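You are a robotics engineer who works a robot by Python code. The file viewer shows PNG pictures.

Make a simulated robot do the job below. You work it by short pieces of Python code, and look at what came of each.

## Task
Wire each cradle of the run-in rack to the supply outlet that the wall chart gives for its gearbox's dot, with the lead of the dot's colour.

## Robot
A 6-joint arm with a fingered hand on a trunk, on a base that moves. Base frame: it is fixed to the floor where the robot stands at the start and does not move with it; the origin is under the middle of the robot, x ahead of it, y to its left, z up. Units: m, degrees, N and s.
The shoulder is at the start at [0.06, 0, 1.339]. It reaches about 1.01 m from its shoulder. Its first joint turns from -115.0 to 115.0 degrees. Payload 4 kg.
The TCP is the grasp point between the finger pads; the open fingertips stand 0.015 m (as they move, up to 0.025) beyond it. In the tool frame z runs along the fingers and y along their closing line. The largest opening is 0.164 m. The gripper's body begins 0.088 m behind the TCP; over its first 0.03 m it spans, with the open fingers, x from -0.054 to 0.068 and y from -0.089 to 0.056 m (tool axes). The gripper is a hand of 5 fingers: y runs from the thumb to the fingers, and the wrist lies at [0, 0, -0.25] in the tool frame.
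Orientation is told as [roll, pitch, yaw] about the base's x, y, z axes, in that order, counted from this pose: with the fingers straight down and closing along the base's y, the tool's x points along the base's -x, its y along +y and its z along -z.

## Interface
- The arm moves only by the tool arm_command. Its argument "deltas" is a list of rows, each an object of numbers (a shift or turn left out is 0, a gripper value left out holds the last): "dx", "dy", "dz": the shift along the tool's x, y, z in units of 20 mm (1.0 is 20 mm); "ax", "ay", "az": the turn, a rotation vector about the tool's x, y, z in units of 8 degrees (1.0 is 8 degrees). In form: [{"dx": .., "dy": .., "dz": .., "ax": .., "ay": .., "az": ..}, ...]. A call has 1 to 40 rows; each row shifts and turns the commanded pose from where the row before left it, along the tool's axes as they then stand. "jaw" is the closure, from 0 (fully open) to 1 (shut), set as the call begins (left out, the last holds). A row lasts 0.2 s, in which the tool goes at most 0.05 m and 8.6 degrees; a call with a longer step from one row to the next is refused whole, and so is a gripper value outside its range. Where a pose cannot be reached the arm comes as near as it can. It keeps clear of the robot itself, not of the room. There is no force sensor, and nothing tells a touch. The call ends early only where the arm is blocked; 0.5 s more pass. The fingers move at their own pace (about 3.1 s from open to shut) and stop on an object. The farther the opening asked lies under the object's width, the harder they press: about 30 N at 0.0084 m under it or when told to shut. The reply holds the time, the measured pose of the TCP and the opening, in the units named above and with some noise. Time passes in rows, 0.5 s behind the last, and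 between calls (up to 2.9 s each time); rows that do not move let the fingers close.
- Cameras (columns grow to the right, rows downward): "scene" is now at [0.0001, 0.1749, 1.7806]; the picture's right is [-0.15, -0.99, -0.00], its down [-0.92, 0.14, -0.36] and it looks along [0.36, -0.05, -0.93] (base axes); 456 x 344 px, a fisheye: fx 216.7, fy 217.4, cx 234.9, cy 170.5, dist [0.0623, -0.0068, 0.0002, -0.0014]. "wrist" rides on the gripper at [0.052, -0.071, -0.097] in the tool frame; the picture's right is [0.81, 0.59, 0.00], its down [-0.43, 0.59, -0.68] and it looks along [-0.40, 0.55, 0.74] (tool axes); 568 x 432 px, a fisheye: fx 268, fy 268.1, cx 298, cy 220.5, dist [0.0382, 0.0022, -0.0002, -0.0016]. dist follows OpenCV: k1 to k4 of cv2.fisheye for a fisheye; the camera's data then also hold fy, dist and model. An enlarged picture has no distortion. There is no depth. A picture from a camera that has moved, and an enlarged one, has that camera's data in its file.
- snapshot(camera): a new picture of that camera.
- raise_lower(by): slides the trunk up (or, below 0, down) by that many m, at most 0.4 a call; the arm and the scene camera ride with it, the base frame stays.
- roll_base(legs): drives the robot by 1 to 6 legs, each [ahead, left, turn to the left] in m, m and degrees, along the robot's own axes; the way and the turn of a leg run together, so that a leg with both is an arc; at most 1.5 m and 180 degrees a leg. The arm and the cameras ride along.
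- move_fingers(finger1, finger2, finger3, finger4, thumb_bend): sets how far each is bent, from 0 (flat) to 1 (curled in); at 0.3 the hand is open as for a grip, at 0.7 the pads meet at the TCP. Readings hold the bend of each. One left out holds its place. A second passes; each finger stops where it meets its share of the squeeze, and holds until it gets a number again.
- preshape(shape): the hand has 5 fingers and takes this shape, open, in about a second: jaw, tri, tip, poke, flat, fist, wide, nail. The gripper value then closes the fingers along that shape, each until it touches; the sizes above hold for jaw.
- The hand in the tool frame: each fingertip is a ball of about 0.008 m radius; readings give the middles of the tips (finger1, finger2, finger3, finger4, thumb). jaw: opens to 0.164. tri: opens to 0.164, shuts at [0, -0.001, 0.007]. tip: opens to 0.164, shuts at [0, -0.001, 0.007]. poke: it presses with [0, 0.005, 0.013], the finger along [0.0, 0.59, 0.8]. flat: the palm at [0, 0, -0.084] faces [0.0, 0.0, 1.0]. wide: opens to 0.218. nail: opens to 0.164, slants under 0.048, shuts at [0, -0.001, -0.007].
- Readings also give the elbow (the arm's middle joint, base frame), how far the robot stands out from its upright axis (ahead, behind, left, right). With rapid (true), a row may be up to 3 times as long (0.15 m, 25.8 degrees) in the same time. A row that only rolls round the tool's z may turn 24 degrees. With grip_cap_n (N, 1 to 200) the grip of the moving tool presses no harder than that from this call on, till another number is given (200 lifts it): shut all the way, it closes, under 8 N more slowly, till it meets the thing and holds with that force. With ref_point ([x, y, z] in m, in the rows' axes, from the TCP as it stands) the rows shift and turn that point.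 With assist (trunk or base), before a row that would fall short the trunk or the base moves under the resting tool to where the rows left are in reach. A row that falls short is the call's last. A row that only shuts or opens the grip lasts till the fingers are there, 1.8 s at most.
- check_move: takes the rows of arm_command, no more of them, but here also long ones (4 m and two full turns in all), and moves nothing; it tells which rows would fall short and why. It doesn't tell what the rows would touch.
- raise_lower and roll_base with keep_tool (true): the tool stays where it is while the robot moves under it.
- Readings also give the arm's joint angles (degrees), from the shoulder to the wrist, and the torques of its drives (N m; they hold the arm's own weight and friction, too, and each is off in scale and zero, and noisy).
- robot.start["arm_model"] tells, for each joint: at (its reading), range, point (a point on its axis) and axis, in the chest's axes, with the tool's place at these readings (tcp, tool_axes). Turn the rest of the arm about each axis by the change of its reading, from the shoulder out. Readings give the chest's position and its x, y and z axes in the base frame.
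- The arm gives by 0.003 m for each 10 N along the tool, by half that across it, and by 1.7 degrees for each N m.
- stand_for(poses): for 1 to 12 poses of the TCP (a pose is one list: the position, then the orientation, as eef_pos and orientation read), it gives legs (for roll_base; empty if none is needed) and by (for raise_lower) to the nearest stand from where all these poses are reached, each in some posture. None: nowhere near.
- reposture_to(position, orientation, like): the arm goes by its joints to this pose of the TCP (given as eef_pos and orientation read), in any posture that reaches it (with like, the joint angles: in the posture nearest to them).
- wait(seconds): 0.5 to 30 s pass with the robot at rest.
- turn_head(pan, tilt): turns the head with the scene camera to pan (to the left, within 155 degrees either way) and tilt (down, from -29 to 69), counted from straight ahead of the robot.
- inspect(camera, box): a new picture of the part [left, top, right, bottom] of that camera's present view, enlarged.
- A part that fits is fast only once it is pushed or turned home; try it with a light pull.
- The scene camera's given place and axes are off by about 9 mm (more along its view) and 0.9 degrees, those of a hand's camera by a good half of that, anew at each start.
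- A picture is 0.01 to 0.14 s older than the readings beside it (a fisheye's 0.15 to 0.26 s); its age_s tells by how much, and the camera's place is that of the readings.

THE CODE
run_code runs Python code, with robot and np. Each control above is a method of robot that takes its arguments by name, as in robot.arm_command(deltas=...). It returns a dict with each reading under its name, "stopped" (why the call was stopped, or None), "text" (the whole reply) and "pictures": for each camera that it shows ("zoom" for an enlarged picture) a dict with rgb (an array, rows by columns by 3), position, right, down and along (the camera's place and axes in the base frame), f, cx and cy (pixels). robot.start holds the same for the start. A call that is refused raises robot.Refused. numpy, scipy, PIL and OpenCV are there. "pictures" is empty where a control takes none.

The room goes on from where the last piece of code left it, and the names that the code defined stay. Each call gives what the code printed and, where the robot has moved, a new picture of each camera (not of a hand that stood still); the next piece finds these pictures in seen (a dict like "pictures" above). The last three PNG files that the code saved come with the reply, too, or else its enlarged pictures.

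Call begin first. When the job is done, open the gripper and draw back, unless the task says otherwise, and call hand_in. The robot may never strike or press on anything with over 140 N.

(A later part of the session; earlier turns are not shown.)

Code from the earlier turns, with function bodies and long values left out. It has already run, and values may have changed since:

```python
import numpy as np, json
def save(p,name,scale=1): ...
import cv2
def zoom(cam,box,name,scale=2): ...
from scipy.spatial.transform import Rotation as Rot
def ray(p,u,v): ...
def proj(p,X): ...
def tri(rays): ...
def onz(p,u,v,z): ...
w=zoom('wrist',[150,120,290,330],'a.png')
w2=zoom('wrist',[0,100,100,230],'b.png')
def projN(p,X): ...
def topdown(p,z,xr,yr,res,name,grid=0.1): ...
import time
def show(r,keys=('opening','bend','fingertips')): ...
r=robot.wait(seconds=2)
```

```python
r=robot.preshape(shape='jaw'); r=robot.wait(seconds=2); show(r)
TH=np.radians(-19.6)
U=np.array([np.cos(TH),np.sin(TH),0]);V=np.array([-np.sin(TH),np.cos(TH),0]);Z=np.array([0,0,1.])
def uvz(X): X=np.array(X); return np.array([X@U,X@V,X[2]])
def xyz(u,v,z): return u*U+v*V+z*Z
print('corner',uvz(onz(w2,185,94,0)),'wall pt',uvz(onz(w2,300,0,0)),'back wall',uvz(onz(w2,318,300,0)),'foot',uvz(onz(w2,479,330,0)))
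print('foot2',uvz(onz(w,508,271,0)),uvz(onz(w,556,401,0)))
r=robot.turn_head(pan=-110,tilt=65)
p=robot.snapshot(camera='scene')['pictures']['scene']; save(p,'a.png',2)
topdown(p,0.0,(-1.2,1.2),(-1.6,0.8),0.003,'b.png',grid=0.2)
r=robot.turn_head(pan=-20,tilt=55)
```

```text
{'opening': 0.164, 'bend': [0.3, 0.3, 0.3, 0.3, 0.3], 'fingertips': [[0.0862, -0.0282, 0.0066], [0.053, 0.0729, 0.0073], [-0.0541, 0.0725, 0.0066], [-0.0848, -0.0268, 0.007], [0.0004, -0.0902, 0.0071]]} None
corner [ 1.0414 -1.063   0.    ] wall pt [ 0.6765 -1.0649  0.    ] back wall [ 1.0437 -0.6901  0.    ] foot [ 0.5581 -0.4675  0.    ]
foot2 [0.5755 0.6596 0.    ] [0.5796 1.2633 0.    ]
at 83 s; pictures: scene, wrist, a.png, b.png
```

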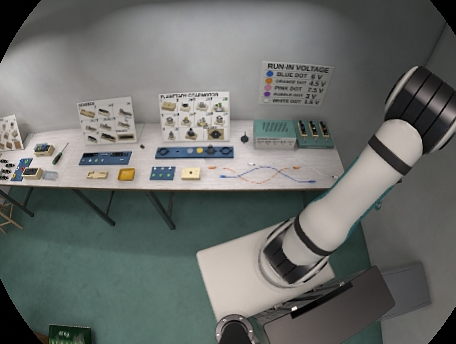

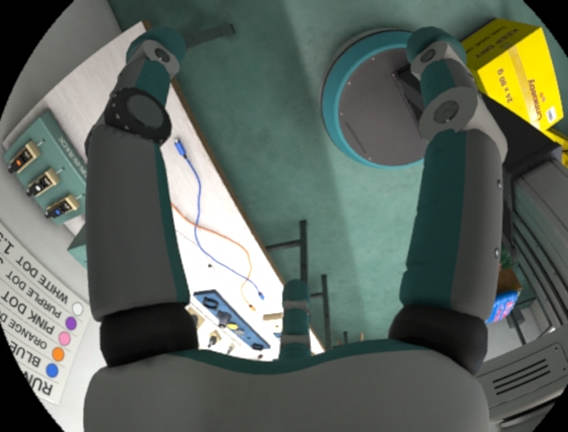

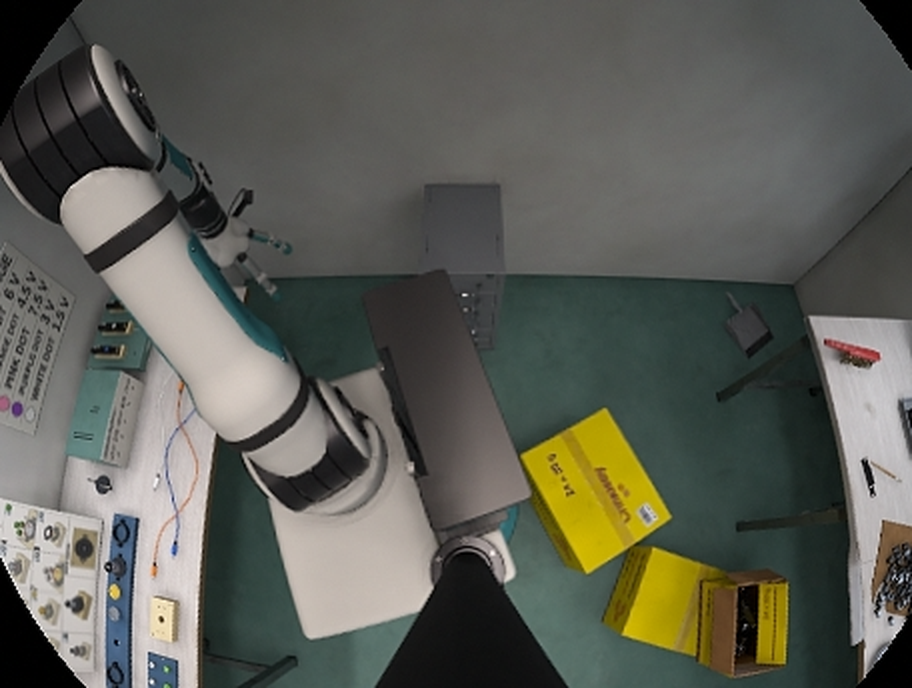

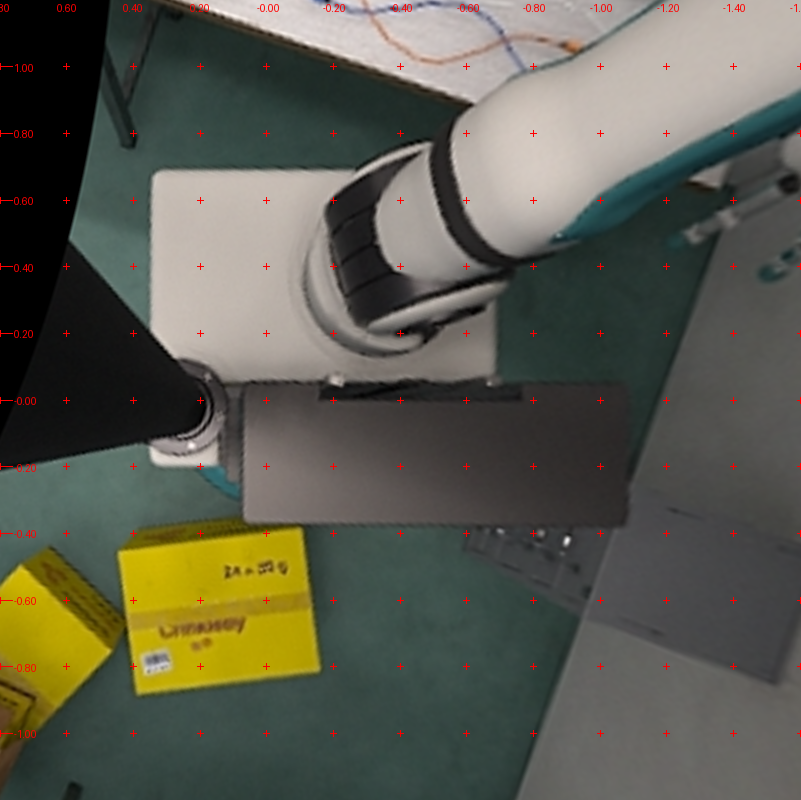

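```python
R0=np.diag([-1.,1,-1])
def Rof(o): return Rot.from_euler('xyz',o,degrees=True).as_matrix()@R0
def oof(R): return Rot.from_matrix(R@R0).as_euler('xyz',degrees=True)
t=xyz(0.12,-0.12,0)
r=robot.roll_base(legs=[[float(t[0]),float(t[1]),0],[0,0,-19.6]])
print(r['text'])
p=robot.snapshot(camera='wrist'); print(p.keys(), p['text'])
```

```text
time_s: 85.8
eef_pos: [0.1029, -0.6199, 1.1231]
orientation: [0.0, -0.1, -19.5]
opening: 0.164
shape: jaw
bend: [0.3, 0.3, 0.3, 0.3, 0.3]
fingertips: [[0.0862, -0.0282, 0.0066], [0.053, 0.0729, 0.0073], [-0.0541, 0.0725, 0.0066], [-0.0848, -0.0268, 0.007], [0.0004, -0.0902, 0.0071]]
joint angles: [74.0, 20.0, 0.0, 119.8, 0.1, 40.2, -164.1]
joint torques: [0.43, -17.32, 0.45, -7.17, -0.09, -0.36, -0.02]
elbow: [0.1202, -0.3309, 1.6592]
trunk travel left (down, up): [-0.867, 0.123]
robot x, y, heading: [0.074, -0.1518, -19.4]
stands out: [0.308, 0.351, 0.308, 0.531]
chest position: [0.0742, -0.1545, 1.3394]
chest axes: [[0.9425, -0.3342, 0.0], [0.3342, 0.9425, 0.0008], [-0.0003, -0.0008, 1.0]]
head pan, tilt: [-20.0, 55.0]
dict_keys(['stopped', 'text', 'taken', 'pictures']) taken
at 86 s; pictures: scene, wrist
```

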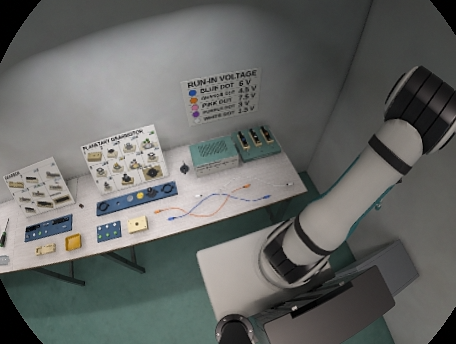

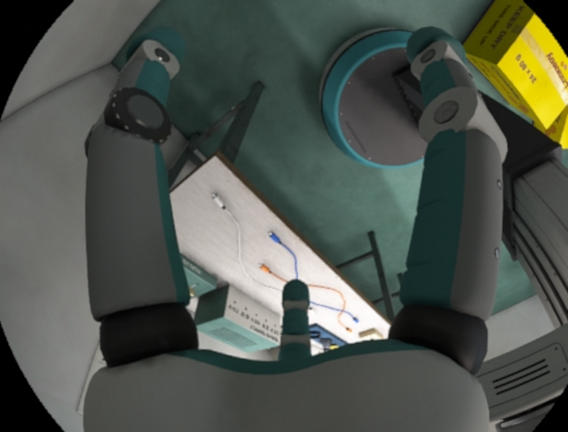

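```python
from scipy.optimize import least_squares
AM=robot.start['arm_model']
JI=[0,1,3,4,5,6]
def fk_chest(q):
    R=np.eye(3);t=np.zeros(3);pts=[]
    for i in range(7):
        pts.append(R@np.array(AM['point'][i])+t)
        if i==2: continue
        ax=np.array(AM['axis'][i]);ax/=np.linalg.norm(ax);pt=np.array(AM['point'][i])
        Ri=Rot.from_rotvec(ax*np.radians(q[i]-AM['at'][i])).as_matrix()
        t=t+R@(pt-Ri@pt);R=R@Ri
    return R@np.array(AM['tcp'])+t,R@np.array(AM['tool_axes']).T,pts
LO=np.array([AM['range'][i][0] for i in JI]);HI=np.array([AM['range'][i][1] for i in JI])
def ik(p,R,cp,cR,q0,lim=False):
    pc=cR.T@(p-cp);Rc=cR.T@R
    def f(x):
        q=np.zeros(7);q[JI]=x;a,b,_=fk_chest(q)
        return np.r_[(a-pc)*3,Rot.from_matrix(b.T@Rc).as_rotvec()]
    x0=np.array(q0,float)[JI]
    s=least_squares(f,x0,x_scale=50) if not lim else least_squares(f,np.clip(x0,LO+.1,HI-.1),bounds=(LO,HI),x_scale=50)
    q=np.zeros(7);q[JI]=s.x
    return q,np.linalg.norm(s.fun)
EZ=np.array([0,0,1.]);E1=np.array([np.cos(np.radians(-18)),np.sin(np.radians(-18)),0]);EC=np.cross(EZ,E1)
def gframe(th):
    th=np.radians(th);a=np.cos(th)*E1+np.sin(th)*EZ;n=np.sin(th)*E1-np.cos(th)*EZ
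    return a,n
G=0.0047*E1+0.007*EZ
def unit(v): v=np.array(v,float);return v/np.linalg.norm(v)
def pose_for(Pw,aw,nw,th=33,Gt=None,at=None):
    a,n=gframe(th)
    if at is not None: a=unit(at);n=unit(n-(n@a)*a)
    aw=unit(aw);nw=unit(nw-(nw@aw)*aw)
    R=np.stack([aw,nw,np.cross(aw,nw)],1)@np.stack([a,n,np.cross(a,n)],1).T
    return Pw-R@(G if Gt is None else Gt),R
cR=np.array(r['chest axes']).T;cp=np.array(r['chest position'])
tests={'oL':(xyz(.69,.283,.79),V,Z),'bL':(xyz(.63,.213,.79),V,Z),'wL':(xyz(.714,.052,.79),V,Z),
'oR':(xyz(.686,-.212,.79),-V,Z),'bR':(xyz(.586,-.29,.79),-V,Z),'wR':(xyz(.616,-.45,.79),-V,Z),
's1':(xyz(.82,-.005,.84),U,Z),'s4':(xyz(.82,-.14,.84),U,Z),'r1':(xyz(.87,-.305,.84),-Z,-U),'r3':(xyz(.87,-.445,.84),-Z,-U)}
for dz in [0,-0.15,-0.3]:
    print('dz',dz)
    for k,(P,a,n) in tests.items():
        p_,R_=pose_for(P,a,n)
        q,e=ik(p_,R_,cp+dz*Z,cR,[0,45,0,90,0,30,{'L':18,'R':-150}.get(k[1],108 if k[0]=='s' else -72)])
        print(k,q.round(0),round(e,4))
```

```text
dz 0
oL [-27.  83.   0.  71.  72.  31. -21.] 0.0
bL [-23.  76.   0.  90.  91.  30. -46.] 0.0
wL [ -3.  79.   0.  80.  64.  37. -36.] 0.0
oR [  -6.   77.    0.   86.  -61.   38. -100.] 0.0
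bR [  4.  73.   0. 104. -90.  33. -77.] 0.0
wR [ 23.  75.   0.  93. -94.  30. -94.] 0.0
s1 [-13.  70.   0.  92.  27. -16.  93.] 0.0
s4 [  2.  69.   0.  95.  -4. -17. 110.] 0.0
r1 [ 21.  81.   0.  82. -27. -41. -63.] 0.0
r3 [ 34.  86.   0.  66. -53. -37. -46.] 0.0
dz -0.15
oL [-27.  61.   0.  88.  65.  32. -12.] 0.0
bL [-23.  54.   0. 106.  79.  31. -32.] 0.0
wL [ -3.  57.   0.  96.  57.  40. -28.] 0.0
oR [  -6.   55.    0.  102.  -55.   42. -108.] 0.0
bR [  4.  49.   0. 120. -77.  34. -92.] 0.0
wR [  23.   53.    0.  108.  -82.   30. -108.] 0.0
s1 [-13.  48.   0. 105.  53.  -9.  66.] 0.0
s4 [  2.  47.   0. 107. -10.  -8. 116.] 0.0
r1 [ 21.  58.   0.  99. -31. -37. -59.] 0.0
r3 [ 34.  64.   0.  85. -57. -35. -41.] 0.0
dz -0.3
oL [-27.  43.   0.  95.  51.  38.   5.] 0.0
bL [-23.  33.   0. 112.  59.  36.  -9.] 0.0
wL [ -3.  38.   0. 103.  47.  48. -14.] 0.0
oR [  -6.   35.    0.  108.  -45.   50. -122.] 0.0
bR [   4.   25.    0.  128.  -57.   41. -117.] 0.0
wR [  23.   32.    0.  115.  -61.   35. -133.] 0.0
s1 [-13.  30.   0. 108. -36.  12. 155.] 0.0
s4 [  2.  28.   0. 111.   9.   8.  97.] 0.0
r1 [ 21.  38.   0. 107. -43. -27. -45.] 0.0
r3 [ 34.  45.   0.  93. -72. -30. -23.] 0.0
at 86 s; pictures: none, as the robot has not moved
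```

```python
ST={}
def upd(r):
    ST['r']=r;ST['p']=np.array(r['eef_pos']);ST['R']=Rof(r['orientation']);ST['q']=np.array(r['joint angles'])
    ST['cp']=np.array(r['chest position']);ST['cR']=np.array(r['chest axes']).T
    if r['stopped']: print('STOPPED',r['stopped'])
    return r
def repost(p,R,like):
    r=robot.reposture_to(position=[float(x) for x in p],orientation=[float(x) for x in oof(R)],like=[float(x) for x in like]);upd(r)
    ST['cp_']=p.copy();ST['cR_']=R.copy();return r
upd(r)
p_,R_=pose_for(xyz(.62,-.12,1.06),U,Z)
q,e=ik(p_,R_,cp,cR,[0,45,0,90,0,-20,108]);print(q,e)
r=repost(p_,R_,q);print(r['text']);print(p_,oof(R_))
```

```text
[  0.1328  20.5605   0.     145.6612  -0.0824 -19.2072 108.0191] 2.343691527060216e-12
time_s: 93.8
eef_pos: [0.5354, -0.3182, 1.0635]
orientation: [-11.3, 31.3, 139.3]
opening: 0.164
shape: jaw
bend: [0.3, 0.3, 0.3, 0.3, 0.3]
fingertips: [[0.0862, -0.0282, 0.0066], [0.053, 0.0729, 0.0073], [-0.0541, 0.0725, 0.0066], [-0.0848, -0.0268, 0.007], [0.0004, -0.0902, 0.0071]]
joint angles: [0.5, 20.3, 0.0, 145.7, -0.8, -19.0, 108.3]
joint torques: [0.94, -13.84, 0.49, -4.18, 0.09, -0.97, -0.07]
elbow: [0.2798, -0.2297, 1.6563]
trunk travel left (down, up): [-0.867, 0.123]
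robot x, y, heading: [0.074, -0.1518, -19.4]
stands out: [0.583, 0.351, 0.308, 0.308]
chest position: [0.0752, -0.1514, 1.3391]
chest axes: [[0.9425, -0.3341, -0.001], [0.3341, 0.9425, -0.0008], [0.0012, 0.0004, 1.0]]
head pan, tilt: [-20.0, 55.0]
[ 0.5365 -0.3184  1.0633] [-11.3473  31.197  139.2225]
at 94 s; pictures: scene, wrist
```

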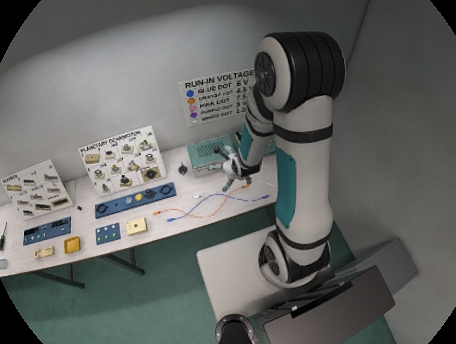

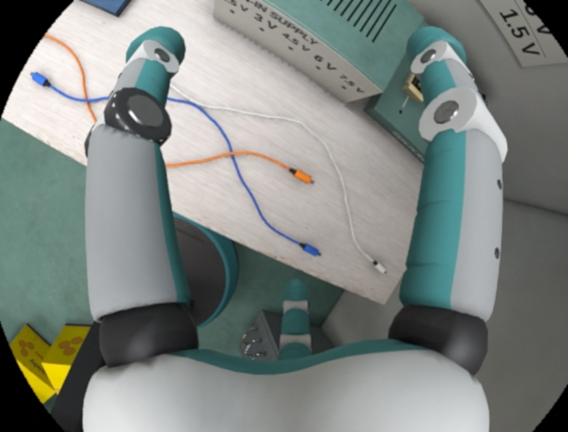

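```python
def rows_to(p0,R0_,p1,R1,step=0.015,astep=5.0,ref=None,n=None):
    ref=np.zeros(3) if ref is None else np.array(ref)
    g0=p0+R0_@ref;g1=p1+R1@ref
    rv=Rot.from_matrix(R0_.T@R1).as_rotvec()
    if n is None: n=max(1,int(np.ceil(max(np.linalg.norm(p1-p0)/step,np.linalg.norm(g1-g0)/step,np.degrees(np.linalg.norm(rv))/astep))))
    rows=[];pp,RR=p0,R0_
    for i in range(1,n+1):
        s=i/n;Rn=R0_@Rot.from_rotvec(rv*s).as_matrix();pn=g0+(g1-g0)*s-Rn@ref
        d=RR.T@(pn-pp)/0.02;a=np.degrees(Rot.from_matrix(RR.T@Rn).as_rotvec())/8
        rows.append(dict(zip(['dx','dy','dz','ax','ay','az'],[float(x) for x in np.r_[d,a]])));pp,RR=pn,Rn
    return rows
def err():
    return (ST['p']-ST['cp_'])*1000,np.degrees(Rot.from_matrix(ST['R']@ST['cR_'].T).as_rotvec())
def move(p,R=None,step=0.015,astep=5.0,ref=None,quiet=False,check=True,n=None,**kw):
    R=ST['cR_'] if R is None else R;p=np.array(p,float)
    rows=rows_to(ST['cp_'],ST['cR_'],p,R,step,astep,ref,n)
    for i in range(0,len(rows),40):
        r=upd(robot.arm_command(deltas=rows[i:i+40],**kw))
        if r['stopped']:
            ST['cp_']=ST['p'].copy();ST['cR_']=ST['R'].copy();print(r['text']);raise RuntimeError('stopped')
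    ST['cp_']=p.copy();ST['cR_']=R.copy()
    e,ea=err()
    if not quiet: print('G',uvz(ST['p']+ST['R']@G),'err mm',uvz(e).round(1),'deg',ea.round(2),'q',ST['q'])
    if np.linalg.norm(e)>8 or np.linalg.norm(ea)>3: print(r['text']);raise RuntimeError('fell short')
    return r
def fingers(wait=0.5,**kw):
    r=robot.move_fingers(**kw)
    if wait: r=robot.wait(seconds=wait)
    upd(r);return r
def snap(cam='wrist',name=None,scale=1.5):
    p=robot.snapshot(camera=cam)['pictures'][cam]
    if name: save(p,name,scale)
    return p
def look(X,half=47,cam='wrist',name=None,scale=1.5,p=None):
    p=snap(cam) if p is None else p
    c=proj(p,X);h,w=p['rgb'].shape[:2]
    c=np.clip(c,[half,half],[w-half,h-half])
    z=robot.inspect(camera=cam,box=[int(round(c[0]-half)),int(round(c[1]-half)),int(round(c[0]-half))+2*half,int(round(c[1]-half))+2*half])['pictures']['zoom']
    if name: save(z,name,scale)
    return z
r=fingers(finger1=1.0,wait=1.5);show(r)
r=fingers(finger3=1.0,wait=1.5);show(r)
r=fingers(finger4=1.0,wait=1.5);show(r)
r=fingers(finger2=0.6,thumb_bend=0.6,wait=1.5);show(r)
snap('wrist','a.png')
_=look(ST['p'],30,'scene','b.png',2)
```

```text
{'opening': 0.0895, 'bend': [0.9, 0.3, 0.3, 0.3, 0.31], 'fingertips': [[-0.0207, 0.0057, -0.0262], [0.053, 0.0729, 0.0073], [-0.0541, 0.0725, 0.0066], [-0.0848, -0.0268, 0.007], [0.0004, -0.0902, 0.0071]]} None
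{'opening': 0.098, 'bend': [1.0, 0.3, 0.87, 0.3, 0.32], 'fingertips': [[-0.0198, 0.006, -0.048], [0.053, 0.0729, 0.0073], [0.0092, -0.0127, -0.0212], [-0.0848, -0.0268, 0.007], [-0.0004, -0.091, 0.0072]]} None
{'opening': 0.1015, 'bend': [1.0, 0.3, 0.91, 0.81, 0.32], 'fingertips': [[-0.0216, 0.0068, -0.0535], [0.053, 0.0729, 0.0073], [0.0106, -0.0129, -0.0304], [0.0074, 0.0, -0.0111], [-0.0004, -0.091, 0.0072]]} None
{'opening': 0.0568, 'bend': [1.0, 0.6, 0.91, 0.81, 0.61], 'fingertips': [[-0.0223, 0.0066, -0.0557], [0.017, 0.0237, 0.0063], [0.0102, -0.0122, -0.0315], [0.0077, -0.0003, -0.0126], [0.0001, -0.0258, 0.005]]} None
at 105 s; pictures: scene, wrist, a.png, b.png
```

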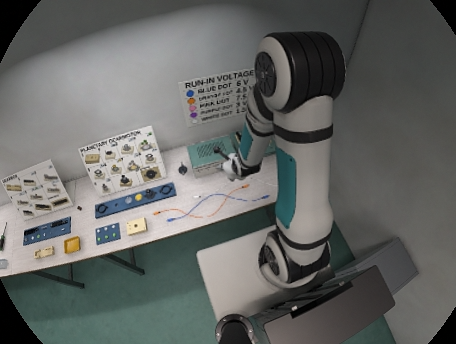

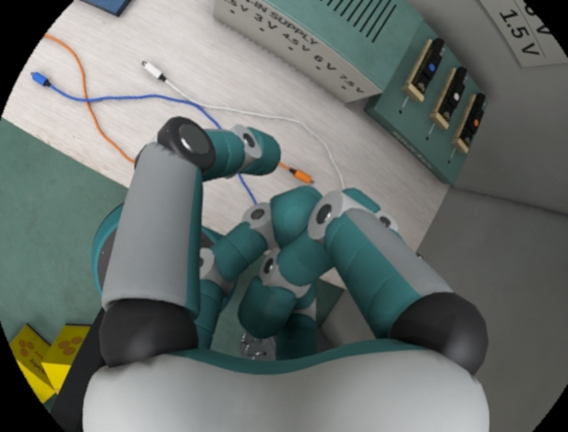

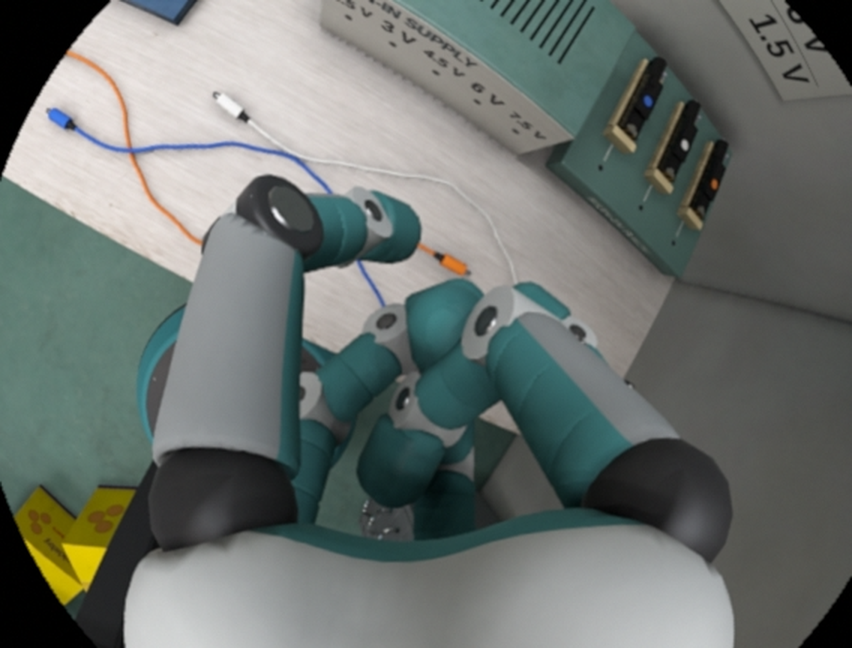

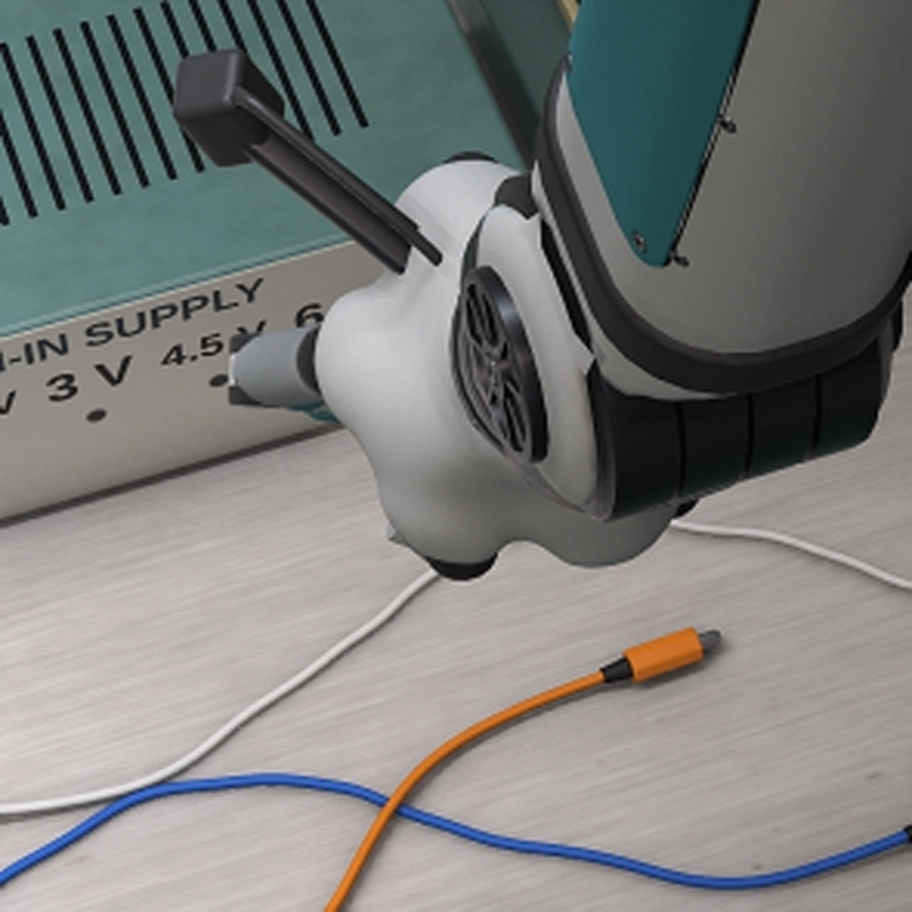

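```python
pw=snap()
def tool_cam(p,pt=None,R=None):
    pt=ST['p'] if pt is None else pt;R=ST['R'] if R is None else R
    q=dict(p);q['position']=R.T@(p['position']-pt)
    for k in('right','down','along'): q[k]=R.T@p[k]
    return q
tc=tool_cam(pw);print({k:tc[k] for k in('position','right','down','along')})
def hub(az,uv,off):
    e=np.array([np.cos(np.radians(az)),np.sin(np.radians(az)),0]);nn=np.cross(EZ,e)
    o,d=ray(tc,uv[0]/1.5,uv[1]/1.5)
    s=np.sign(o@nn);X=o+d*((s*off-o@nn)/(d@nn));return np.array([X@e,X[2]])
for nm,az,uv,off in [('thPIP',270,(291,209),.009),('thDIP',270,(373,209),.008),('f1PIP',-18,(487,321),.009),('f1DIP',-18,(403,398),.008),('f4DIP',198,(387,322),.008),('f4PIP',198,(303,392),.009),('f2DIP',54,(578,333),.008)]:
    print(nm,hub(az,uv,off))
for i in range(4):
    p=snap();print(p['position'],p['along'],p['age_s'])
```

```text
{'position': array([ 0.0526, -0.0711, -0.0968]), 'right': array([0.8097, 0.5868, 0.0011]), 'down': array([-0.4307,  0.5955, -0.6782]), 'along': array([-0.3987,  0.5487,  0.7348])}
thPIP [ 0.0631 -0.0269]
thDIP [0.0445 0.0044]
f1PIP [ 0.0291 -0.0289]
f1DIP [-0.0089 -0.0265]
f4DIP [0.0171 0.0007]
f4PIP [ 0.0422 -0.0237]
f2DIP [0.0478 0.0057]
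[ 0.5596 -0.2721  1.1838] [-0.1891 -0.3572 -0.9147] 0.168
[ 0.5596 -0.2721  1.1838] [-0.1891 -0.3572 -0.9147] 0.168
[ 0.5596 -0.2721  1.1838] [-0.1891 -0.3572 -0.9147] 0.168
[ 0.5596 -0.2721  1.1838] [-0.1891 -0.3572 -0.9147] 0.168
at 105 s; pictures: none, as the robot has not moved
```

```python
def pathq(p1,R1,p0=None,R0_=None,q0=None,ref=None,n=20):
    p0=ST['cp_'] if p0 is None else p0;R0_=ST['cR_'] if R0_ is None else R0_;q=ST['q'] if q0 is None else q0
    ref=np.zeros(3) if ref is None else np.array(ref)
    g0=p0+R0_@ref;g1=p1+R1@ref;rv=Rot.from_matrix(R0_.T@R1).as_rotvec();Q=[]
    for i in range(1,n+1):
        s=i/n;Rn=R0_@Rot.from_rotvec(rv*s).as_matrix();pn=g0+(g1-g0)*s-Rn@ref
        q,e=ik(pn,Rn,ST['cp'],ST['cR'],q);Q.append(q)
        if e>1e-3: print('ik fail',i)
    Q=np.array(Q);m=min((Q[:,JI]-LO).min(),(HI-Q[:,JI]).min())
    return dict(q=Q[-1],margin=m,j6=np.abs(Q[:,5]).min(),jump=np.abs(np.diff(Q,axis=0)).max())
def rotw(ax,deg): return Rot.from_rotvec(unit(ax)*np.radians(deg)).as_matrix()
views=[]
for (u,v,z),pit in [((.70,-.16,1.0),10),((.70,-.05,.96),15),((.72,-.30,.97),20)]:
    Rp=rotw(-V,pit)
    p_,R_=pose_for(xyz(u,v,z),Rp@U,Rp@Z)
    c=pathq(p_,R_);print(c)
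    if c['margin']<0 or c['j6']<8: break
    move(p_,R_,step=0.02);upd(robot.wait(seconds=0.6));print(err())
    views.append(snap('wrist','v%d.png'%len(views),2))
```

```text
{'q': array([  7.3507,  40.4907,   0.    , 133.0637,  -8.4303, -36.6568, 109.5072]), 'margin': np.float64(1.8782819687567667), 'j6': np.float64(20.17375435073745), 'jump': np.float64(1.052591572658514)}
G [ 0.6997 -0.1621  1.0004] err mm [-0.3 -2.1  0.4] deg [-0.02  0.07  0.21] q [  7.5  40.4   0.  133.2  -8.9 -36.7 109.5]
(array([-0.9324, -1.7092,  0.2859]), array([-0.0157,  0.0665,  0.2056]))
{'q': array([-11.591 ,  50.4877,   0.    , 130.2162,  11.4754, -48.7557, 108.2859]), 'margin': np.float64(13.787954017238803), 'j6': np.float64(37.45154620667578), 'jump': np.float64(1.0978643116822955)}
G [ 0.6994 -0.0492  0.9597] err mm [-0.6  0.8 -0.3] deg [ 0.08  0.02 -0.06] q [-11.7  50.4   0.  130.3  11.6 -48.8 108.4]
(array([-0.9044,  1.019 , -0.3911]), array([ 0.0808,  0.0218, -0.0586]))
{'q': array([ 29.0819,  52.9387,   0.    , 122.3295, -31.0038, -48.9726, 111.1786]), 'margin': np.float64(16.077968394528853), 'j6': np.float64(48.97261039752571), 'jump': np.float64(2.2018131231595612)}
G [ 0.7204 -0.3001  0.9689] err mm [ 0.4 -0.  -1.1] deg [-0.19  0.09 -0.16] q [ 28.8  52.8   0.  122.6 -30.4 -49.  110.7]
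(array([ 0.3853, -0.1818, -1.0591]), array([-0.1857,  0.0928, -0.1615]))
at 114 s; pictures: scene, wrist, v0.png, v1.png, v2.png
```

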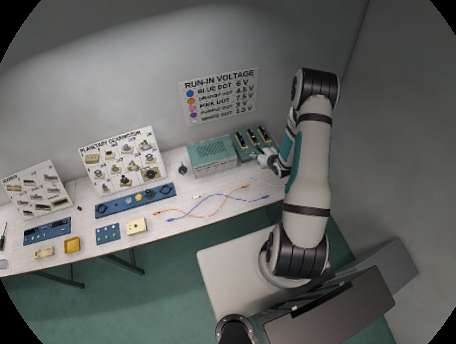

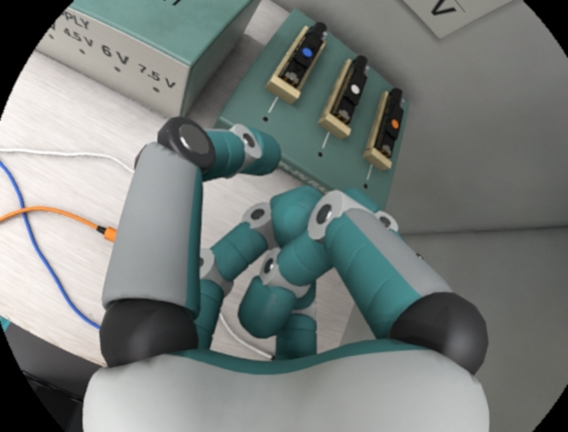

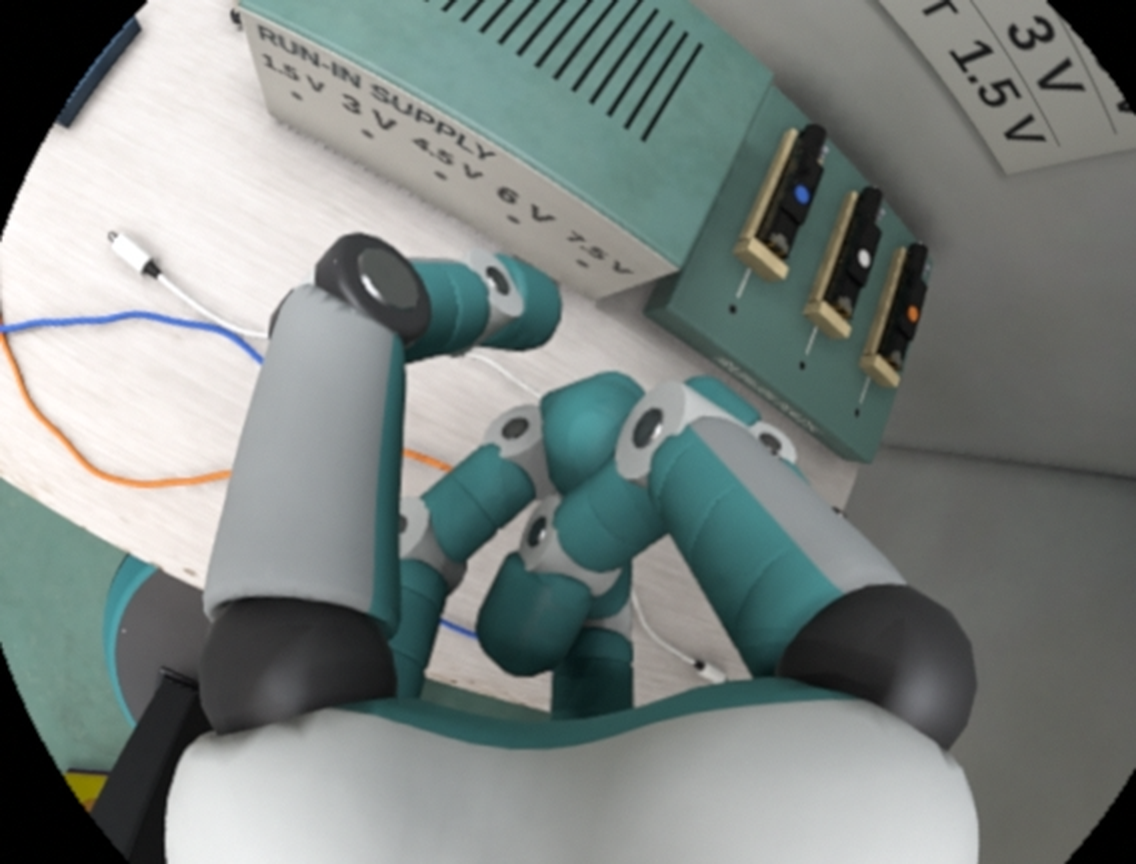

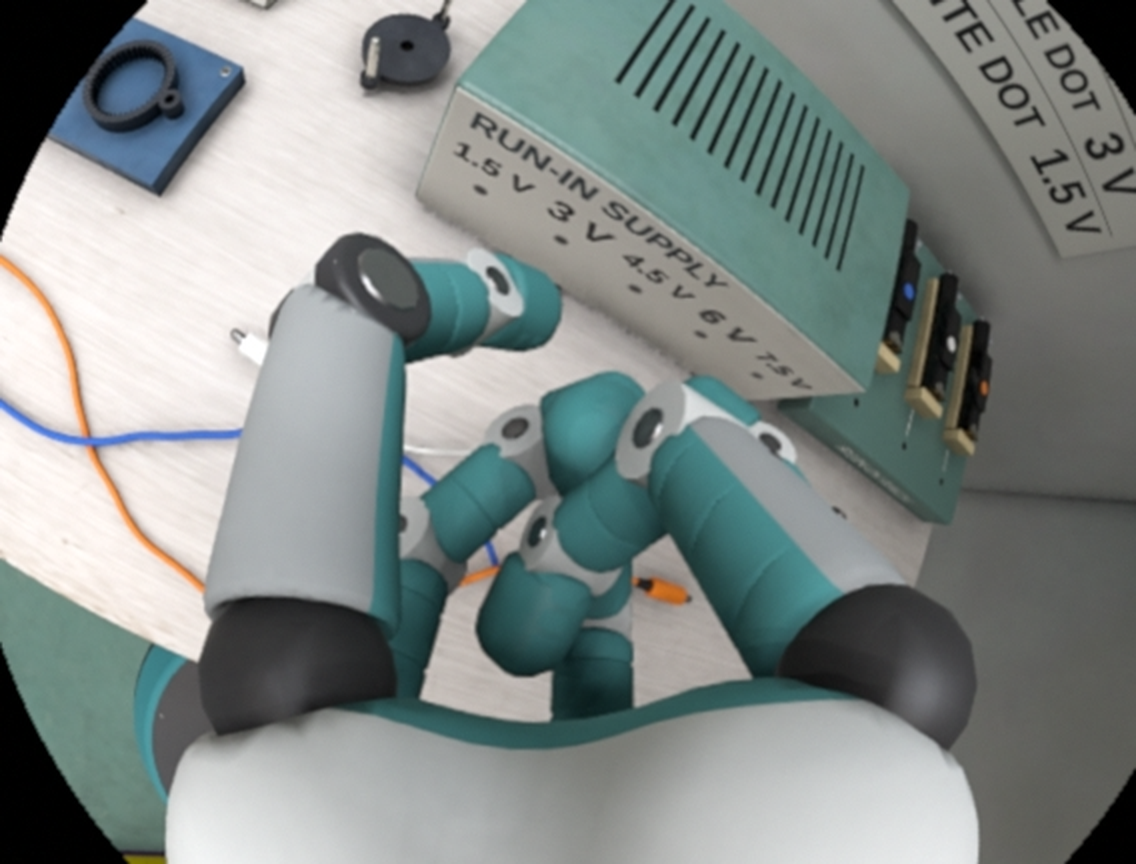

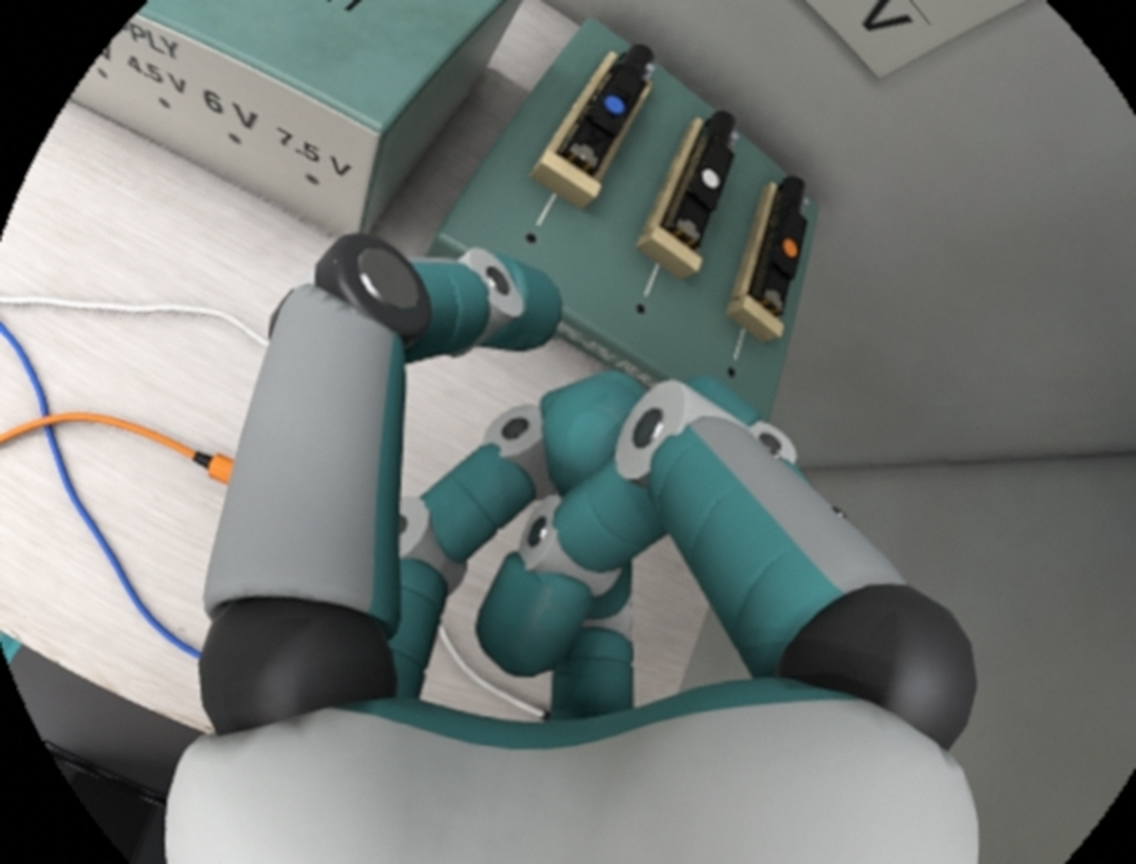

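```python
obs={'s1':[(297,96),(481,190),None],'s2':[(368,133),(561,240),(103,73)],'s3':[(440,176),(635,289),(165,103)],'s4':[(513,219),(701,335),(235,139)],'s5':[(583,264),(757,376),(313,180)],
'r1':[(733,309),(857,402),(531,237)],'r2':[(802,365),(904,446),(641,309)],'r3':[(857,412),(941,482),(731,372)],
'd1':[(802,194),(909,291),(615,104)],'d2':[(864,258),(951,343),(711,177)],'d3':[(913,314),(985,387),(790,247)]}
PT={}
for k,o in obs.items():
    X,e=tri([ray(views[i],(a[0]+.5)/2-.5,(a[1]+.5)/2-.5) for i,a in enumerate(o) if a]);PT[k]=X;print(k,uvz(X),np.round(e,4))
z=look(PT['r2'],47,'wrist','a.png');print({k:v for k,v in z.items() if k!='rgb'},z['rgb'].shape)
z=look(PT['s5'],40,'wrist','b.png');print({k:v for k,v in z.items() if k!='rgb'},z['rgb'].shape)
z=look(PT['r2'],20,'wrist','c.png');print({k:v for k,v in z.items() if k!='rgb'},z['rgb'].shape)
```

```text
s1 [0.7888 0.0046 0.8529] [0.0003 0.0003]
s2 [ 0.7902 -0.0399  0.8509] [0.0006 0.0008 0.0007]
s3 [ 0.7899 -0.0848  0.8505] [0.0009 0.0006 0.001 ]
s4 [ 0.7899 -0.1299  0.8505] [0.0009 0.0008 0.0008]
s5 [ 0.7901 -0.1753  0.8499] [0.0007 0.0006 0.0009]
r1 [ 0.8312 -0.2828  0.8357] [0.0008 0.0004 0.0011]
r2 [ 0.832  -0.3588  0.8338] [0.0009 0.0006 0.0012]
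r3 [ 0.8315 -0.4332  0.8343] [0.0007 0.0009 0.0011]
d1 [ 0.9268 -0.2829  0.8607] [0.0008 0.0006 0.0012]
d2 [ 0.9276 -0.3581  0.8599] [0.001  0.0007 0.0017]
d3 [ 0.9264 -0.4322  0.8608] [0.0012 0.0003 0.0011]
{'position': array([ 0.553 , -0.4615,  1.0856]), 'right': array([ 0.0624, -0.8795,  0.4718]), 'down': array([-0.9921, -0.1061, -0.0666]), 'along': array([ 0.1086, -0.4639, -0.8792]), 'f': 1484.0, 'cx': 157.2, 'cy': 670.2, 'age_s': 0.173} (568, 568, 3)
{'position': array([ 0.553 , -0.4615,  1.0856]), 'right': array([ 0.0624, -0.8795,  0.4718]), 'down': array([-0.9921, -0.1061, -0.0666]), 'along': array([ 0.1086, -0.4639, -0.8792]), 'f': 1112.7, 'cx': 1026.9, 'cy': 968.2, 'age_s': 0.173} (568, 568, 3)
{'position': array([ 0.553 , -0.4615,  1.0856]), 'right': array([ 0.0624, -0.8795,  0.4718]), 'down': array([-0.9921, -0.1061, -0.0666]), 'along': array([ 0.1086, -0.4639, -0.8792]), 'f': 2118.9, 'cx': 111.4, 'cy': 815.8, 'age_s': 0.173} (568, 568, 3)
at 114 s; pictures: a.png, b.png, c.png
```

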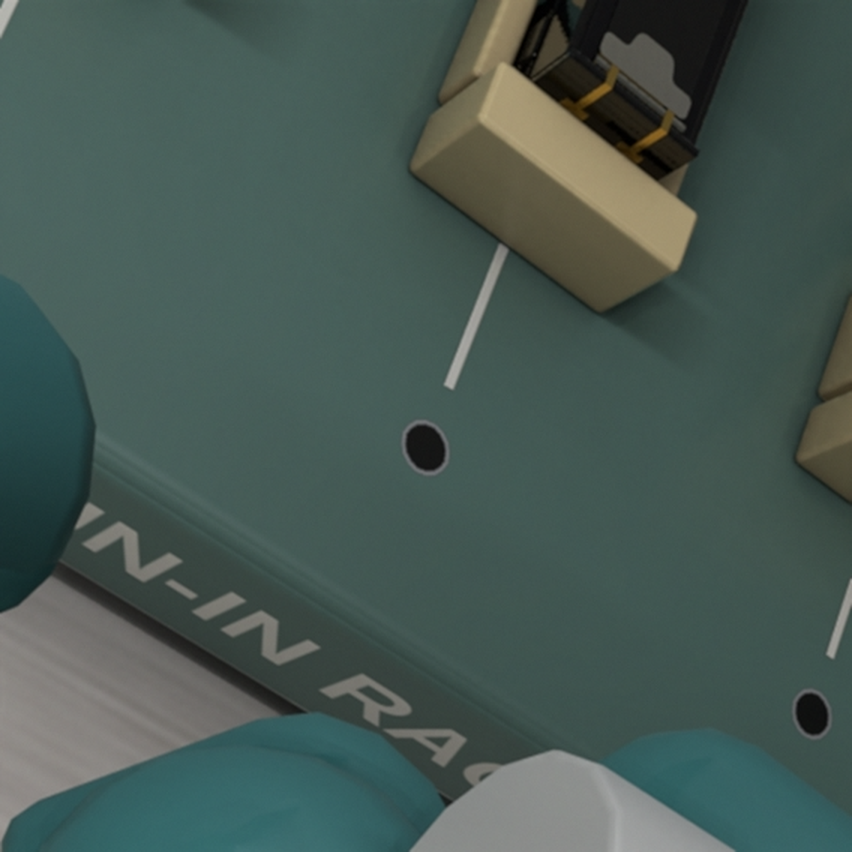

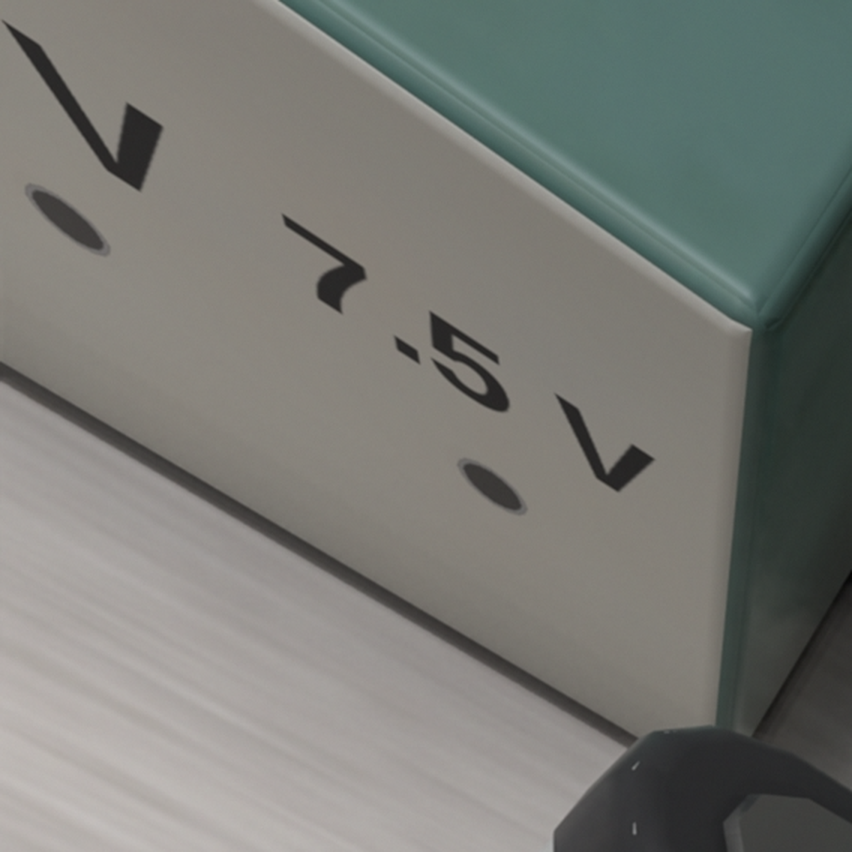

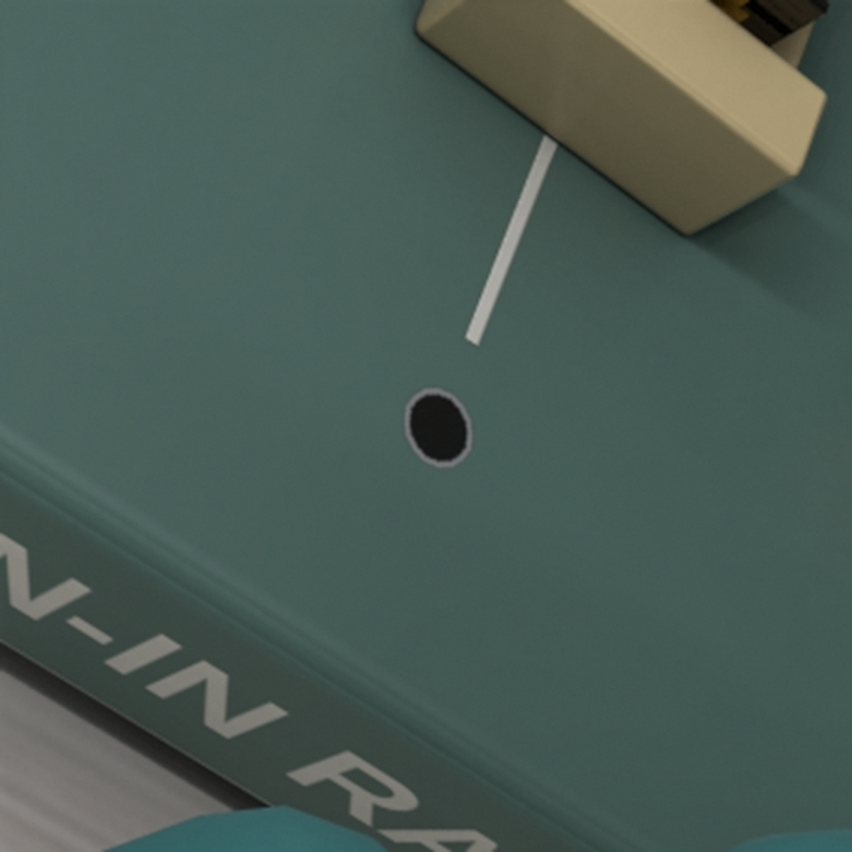

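```python
from scipy import ndimage as ndi
import pickle
NRM={k:(-U if k[0]=='s' else Z) for k in PT}
def circ(X,n,r,m=24):
    a=unit(np.cross(n,V));b=np.cross(n,a);t=np.linspace(0,2*np.pi,m,endpoint=False)
    return X+r*(np.outer(np.cos(t),a)+np.outer(np.sin(t),b))
def find_hole(z,X,n,rad=0.003,tol=0.006,pc=None):
    pc=z if pc is None else pc
    g=np.asarray(z['rgb']).astype(float).mean(2);c=proj(pc,X)
    poly=projN(pc,circ(X,n,rad)).astype(np.float32);A=cv2.contourArea(poly)
    sc=z['f']/max(1e-3,(X-pc['position'])@pc['along']);W=int((tol+rad*1.5)*sc)
    x0,y0=int(c[0]-W),int(c[1]-W)
    if x0<0 or y0<0 or x0+2*W>=g.shape[1] or y0+2*W>=g.shape[0]: return None
    s=ndi.gaussian_filter(g[y0:y0+2*W,x0:x0+2*W],0.7);bg=np.median(s);lo=np.percentile(s,0.3)
    if lo>0.72*bg: return None
    lab,nl=ndi.label(s<(bg+lo)/2);best=None
    for i in range(1,nl+1):
        m=lab==i;a=m.sum()
        if not 0.6*A<a<1.6*A: continue
        if m[0].any() or m[-1].any() or m[:,0].any() or m[:,-1].any(): continue
        yy,xx=np.nonzero(m);C=np.cov(xx,yy);Cp=np.cov(poly.T)/2
        if abs(a/(4*np.pi*np.sqrt(np.linalg.det(C)))-1)>0.04: continue
        if np.linalg.norm(C/np.trace(C)-Cp/np.trace(Cp))>0.15: continue
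        q=np.array([xx.mean()+x0,yy.mean()+y0]);d=np.linalg.norm(q-c)
        if best is None or d<best[0]: best=(d,q,a/A)
    return None if best is None else (best[1],best[2])
def hand_spheres():
    S_=[(np.array([0,0,0.0]),0.035),(np.array([0,0,-0.04]),0.07),(np.array([0,0,-0.1]),0.062),(np.array([0,0,-0.17]),0.05),(np.array([0,0,-0.25]),0.075),(np.array([0.058,-0.079,-0.108]),0.028)]
    return S_
BOX=[((.785,.97),(-.215,.045),(0,.91)),((.79,1.02),(-.48,-.24),(0,.84)),((.86,1.02),(-.46,-.26),(0,.872)),((.5,1.04),(-.49,2),(0,.812)),((1.02,2),(-2,2),(0,3)),((.86,1.04),(.16,.7),(0,1.2))]
def clear(p,R):
    m=9
    for c,rad in hand_spheres():
        x=uvz(p+R@c)
        for b in BOX:
            b=np.array(b);d=np.linalg.norm(np.maximum(0,np.maximum(b[:,0]-x,x-b[:,1])))-rad;m=min(m,d)
    return m
def pathclear(p1,R1,n=12):
    p0,R0_=ST['cp_'],ST['cR_'];rv=Rot.from_matrix(R0_.T@R1).as_rotvec()
    return min(clear(p0+(p1-p0)*s,R0_@Rot.from_rotvec(rv*s).as_matrix()) for s in np.linspace(0,1,n))
def meta(p): return {k:v for k,v in p.items() if k!='rgb'}
CAL=[]
def collect(tag=None):
    p=snap();d={'cam':meta(p),'p':ST['p'].copy(),'R':ST['R'].copy(),'cp':ST['cp_'].copy(),'cR':ST['cR_'].copy(),'q':ST['q'].copy(),'obs':{}}
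    for k in PT:
        if k[0] not in 'sr': continue
        c=proj(p,PT[k]);dv=unit(p['position']-PT[k])
        if not(25<c[0]<543 and 25<c[1]<330) or np.hypot(c[0]-298,c[1]-220)>265 or dv@NRM[k]<0.2: continue
        z=look(PT[k],24,p=p);f=find_hole(z,PT[k],NRM[k])
        if f is not None: d['obs'][k]=np.array([(f[0][0]-z['cx'])/z['f'],(f[0][1]-z['cy'])/z['f'],f[1]])
    CAL.append(d);return d
d=collect();print(d['obs'])
rng=np.random.default_rng(1)
cnt=0;tries=0;t0=time.time()
while cnt<10 and tries<600:
    tries+=1
    Rp=rotw(Z,rng.uniform(-35,45))@rotw(-V,rng.uniform(5,60))@rotw(U,rng.uniform(-35,35))
    p_,R_=pose_for(xyz(rng.uniform(.64,.78),rng.uniform(-.4,0),rng.uniform(.87,1.0)),Rp@U,Rp@Z)
    if pathclear(p_,R_)<0.025: continue
    cam=dict(tc);cam['position']=p_+R_@tc['position']
    for k in('right','down','along'): cam[k]=R_@tc[k]
    vis=[k for k in PT if k[0] in 'sr' and (lambda c:(30<c[0]<540 and 30<c[1]<(115 if c[0]<290 else 180)))(proj(cam,PT[k])) and unit(cam['position']-PT[k])@NRM[k]>0.25]
    if len(vis)<4: continue
    c=pathq(p_,R_,n=10)
    if c['margin']<5 or c['j6']<15: continue
    move(p_,R_,step=0.02,quiet=True);upd(robot.wait(seconds=0.6));d=collect();cnt+=1
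    print(cnt,uvz(p_),list(d['obs']),err())
print(time.time()-t0)
```

```text
{'s4': array([-0.8827, -0.7387,  1.2174]), 's5': array([-0.6281, -0.5787,  1.2534]), 'r1': array([-0.1272, -0.3969,  1.1266]), 'r2': array([ 0.0852, -0.2505,  1.1225]), 'r3': array([ 0.2589, -0.1308,  1.0985])}
1 [ 0.671  -0.2042  0.9979] ['s1', 's2', 'r1', 'r2', 'r3'] (array([-0.5429,  1.0461,  1.0058]), array([-0.0214, -0.1363,  0.1907]))
2 [ 0.6418 -0.139   0.9792] ['s5', 'r1', 'r2', 'r3'] (array([-0.3823,  0.5999,  0.7628]), array([ 0.1382, -0.342 ,  0.2819]))
3 [ 0.691  -0.1365  0.9308] ['s2', 's3', 's4', 's5', 'r1'] (array([ 0.0976, -0.9225,  0.851 ]), array([ 0.0688, -0.0316, -0.0209]))
4 [ 0.6769 -0.2703  0.9459] ['r1', 'r2', 'r3'] (array([ 0.419 ,  1.1192, -0.5799]), array([-0.12  ,  0.1226, -0.0822]))
5 [ 0.7013 -0.0089  0.9052] ['s1', 's2', 's3', 's4', 's5', 'r2', 'r3'] (array([0.0596, 0.6197, 0.0655]), array([-0.2756, -0.2346, -0.1614]))
6 [ 0.6866 -0.08    0.9495] ['s1', 's2', 's3', 's4', 's5', 'r1', 'r2', 'r3'] (array([ 0.1635, -1.1773, -0.723 ]), array([-0.1645, -0.0921, -0.235 ]))
7 [ 0.6426 -0.2523  0.9416] ['s1', 's2', 's3', 's4', 's5', 'r1'] (array([ 1.7326, -1.559 ,  1.7135]), array([-0.116 , -0.1976,  0.3552]))
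8 [ 0.7052 -0.2056  0.941 ] ['s3', 's4', 's5', 'r1', 'r2', 'r3'] (array([ 2.2401,  1.7353, -1.1434]), array([-0.003 , -0.2732,  0.1842]))
9 [ 0.6626 -0.2744  0.9407] ['s3', 's4', 's5', 'r1', 'r2', 'r3'] (array([-0.1276,  0.9434,  0.9669]), array([-0.1857, -0.2616,  0.051 ]))
10 [ 0.6539 -0.2876  0.9241] ['s4', 's5', 'r1', 'r2', 'r3'] (array([1.0549, 0.0906, 0.4506]), array([-0.5034, -0.0759,  0.3218]))
120.53982663154602
at 147 s; pictures: scene, wrist, 218_zoom.png, 219_zoom.png, 220_zoom.png
```

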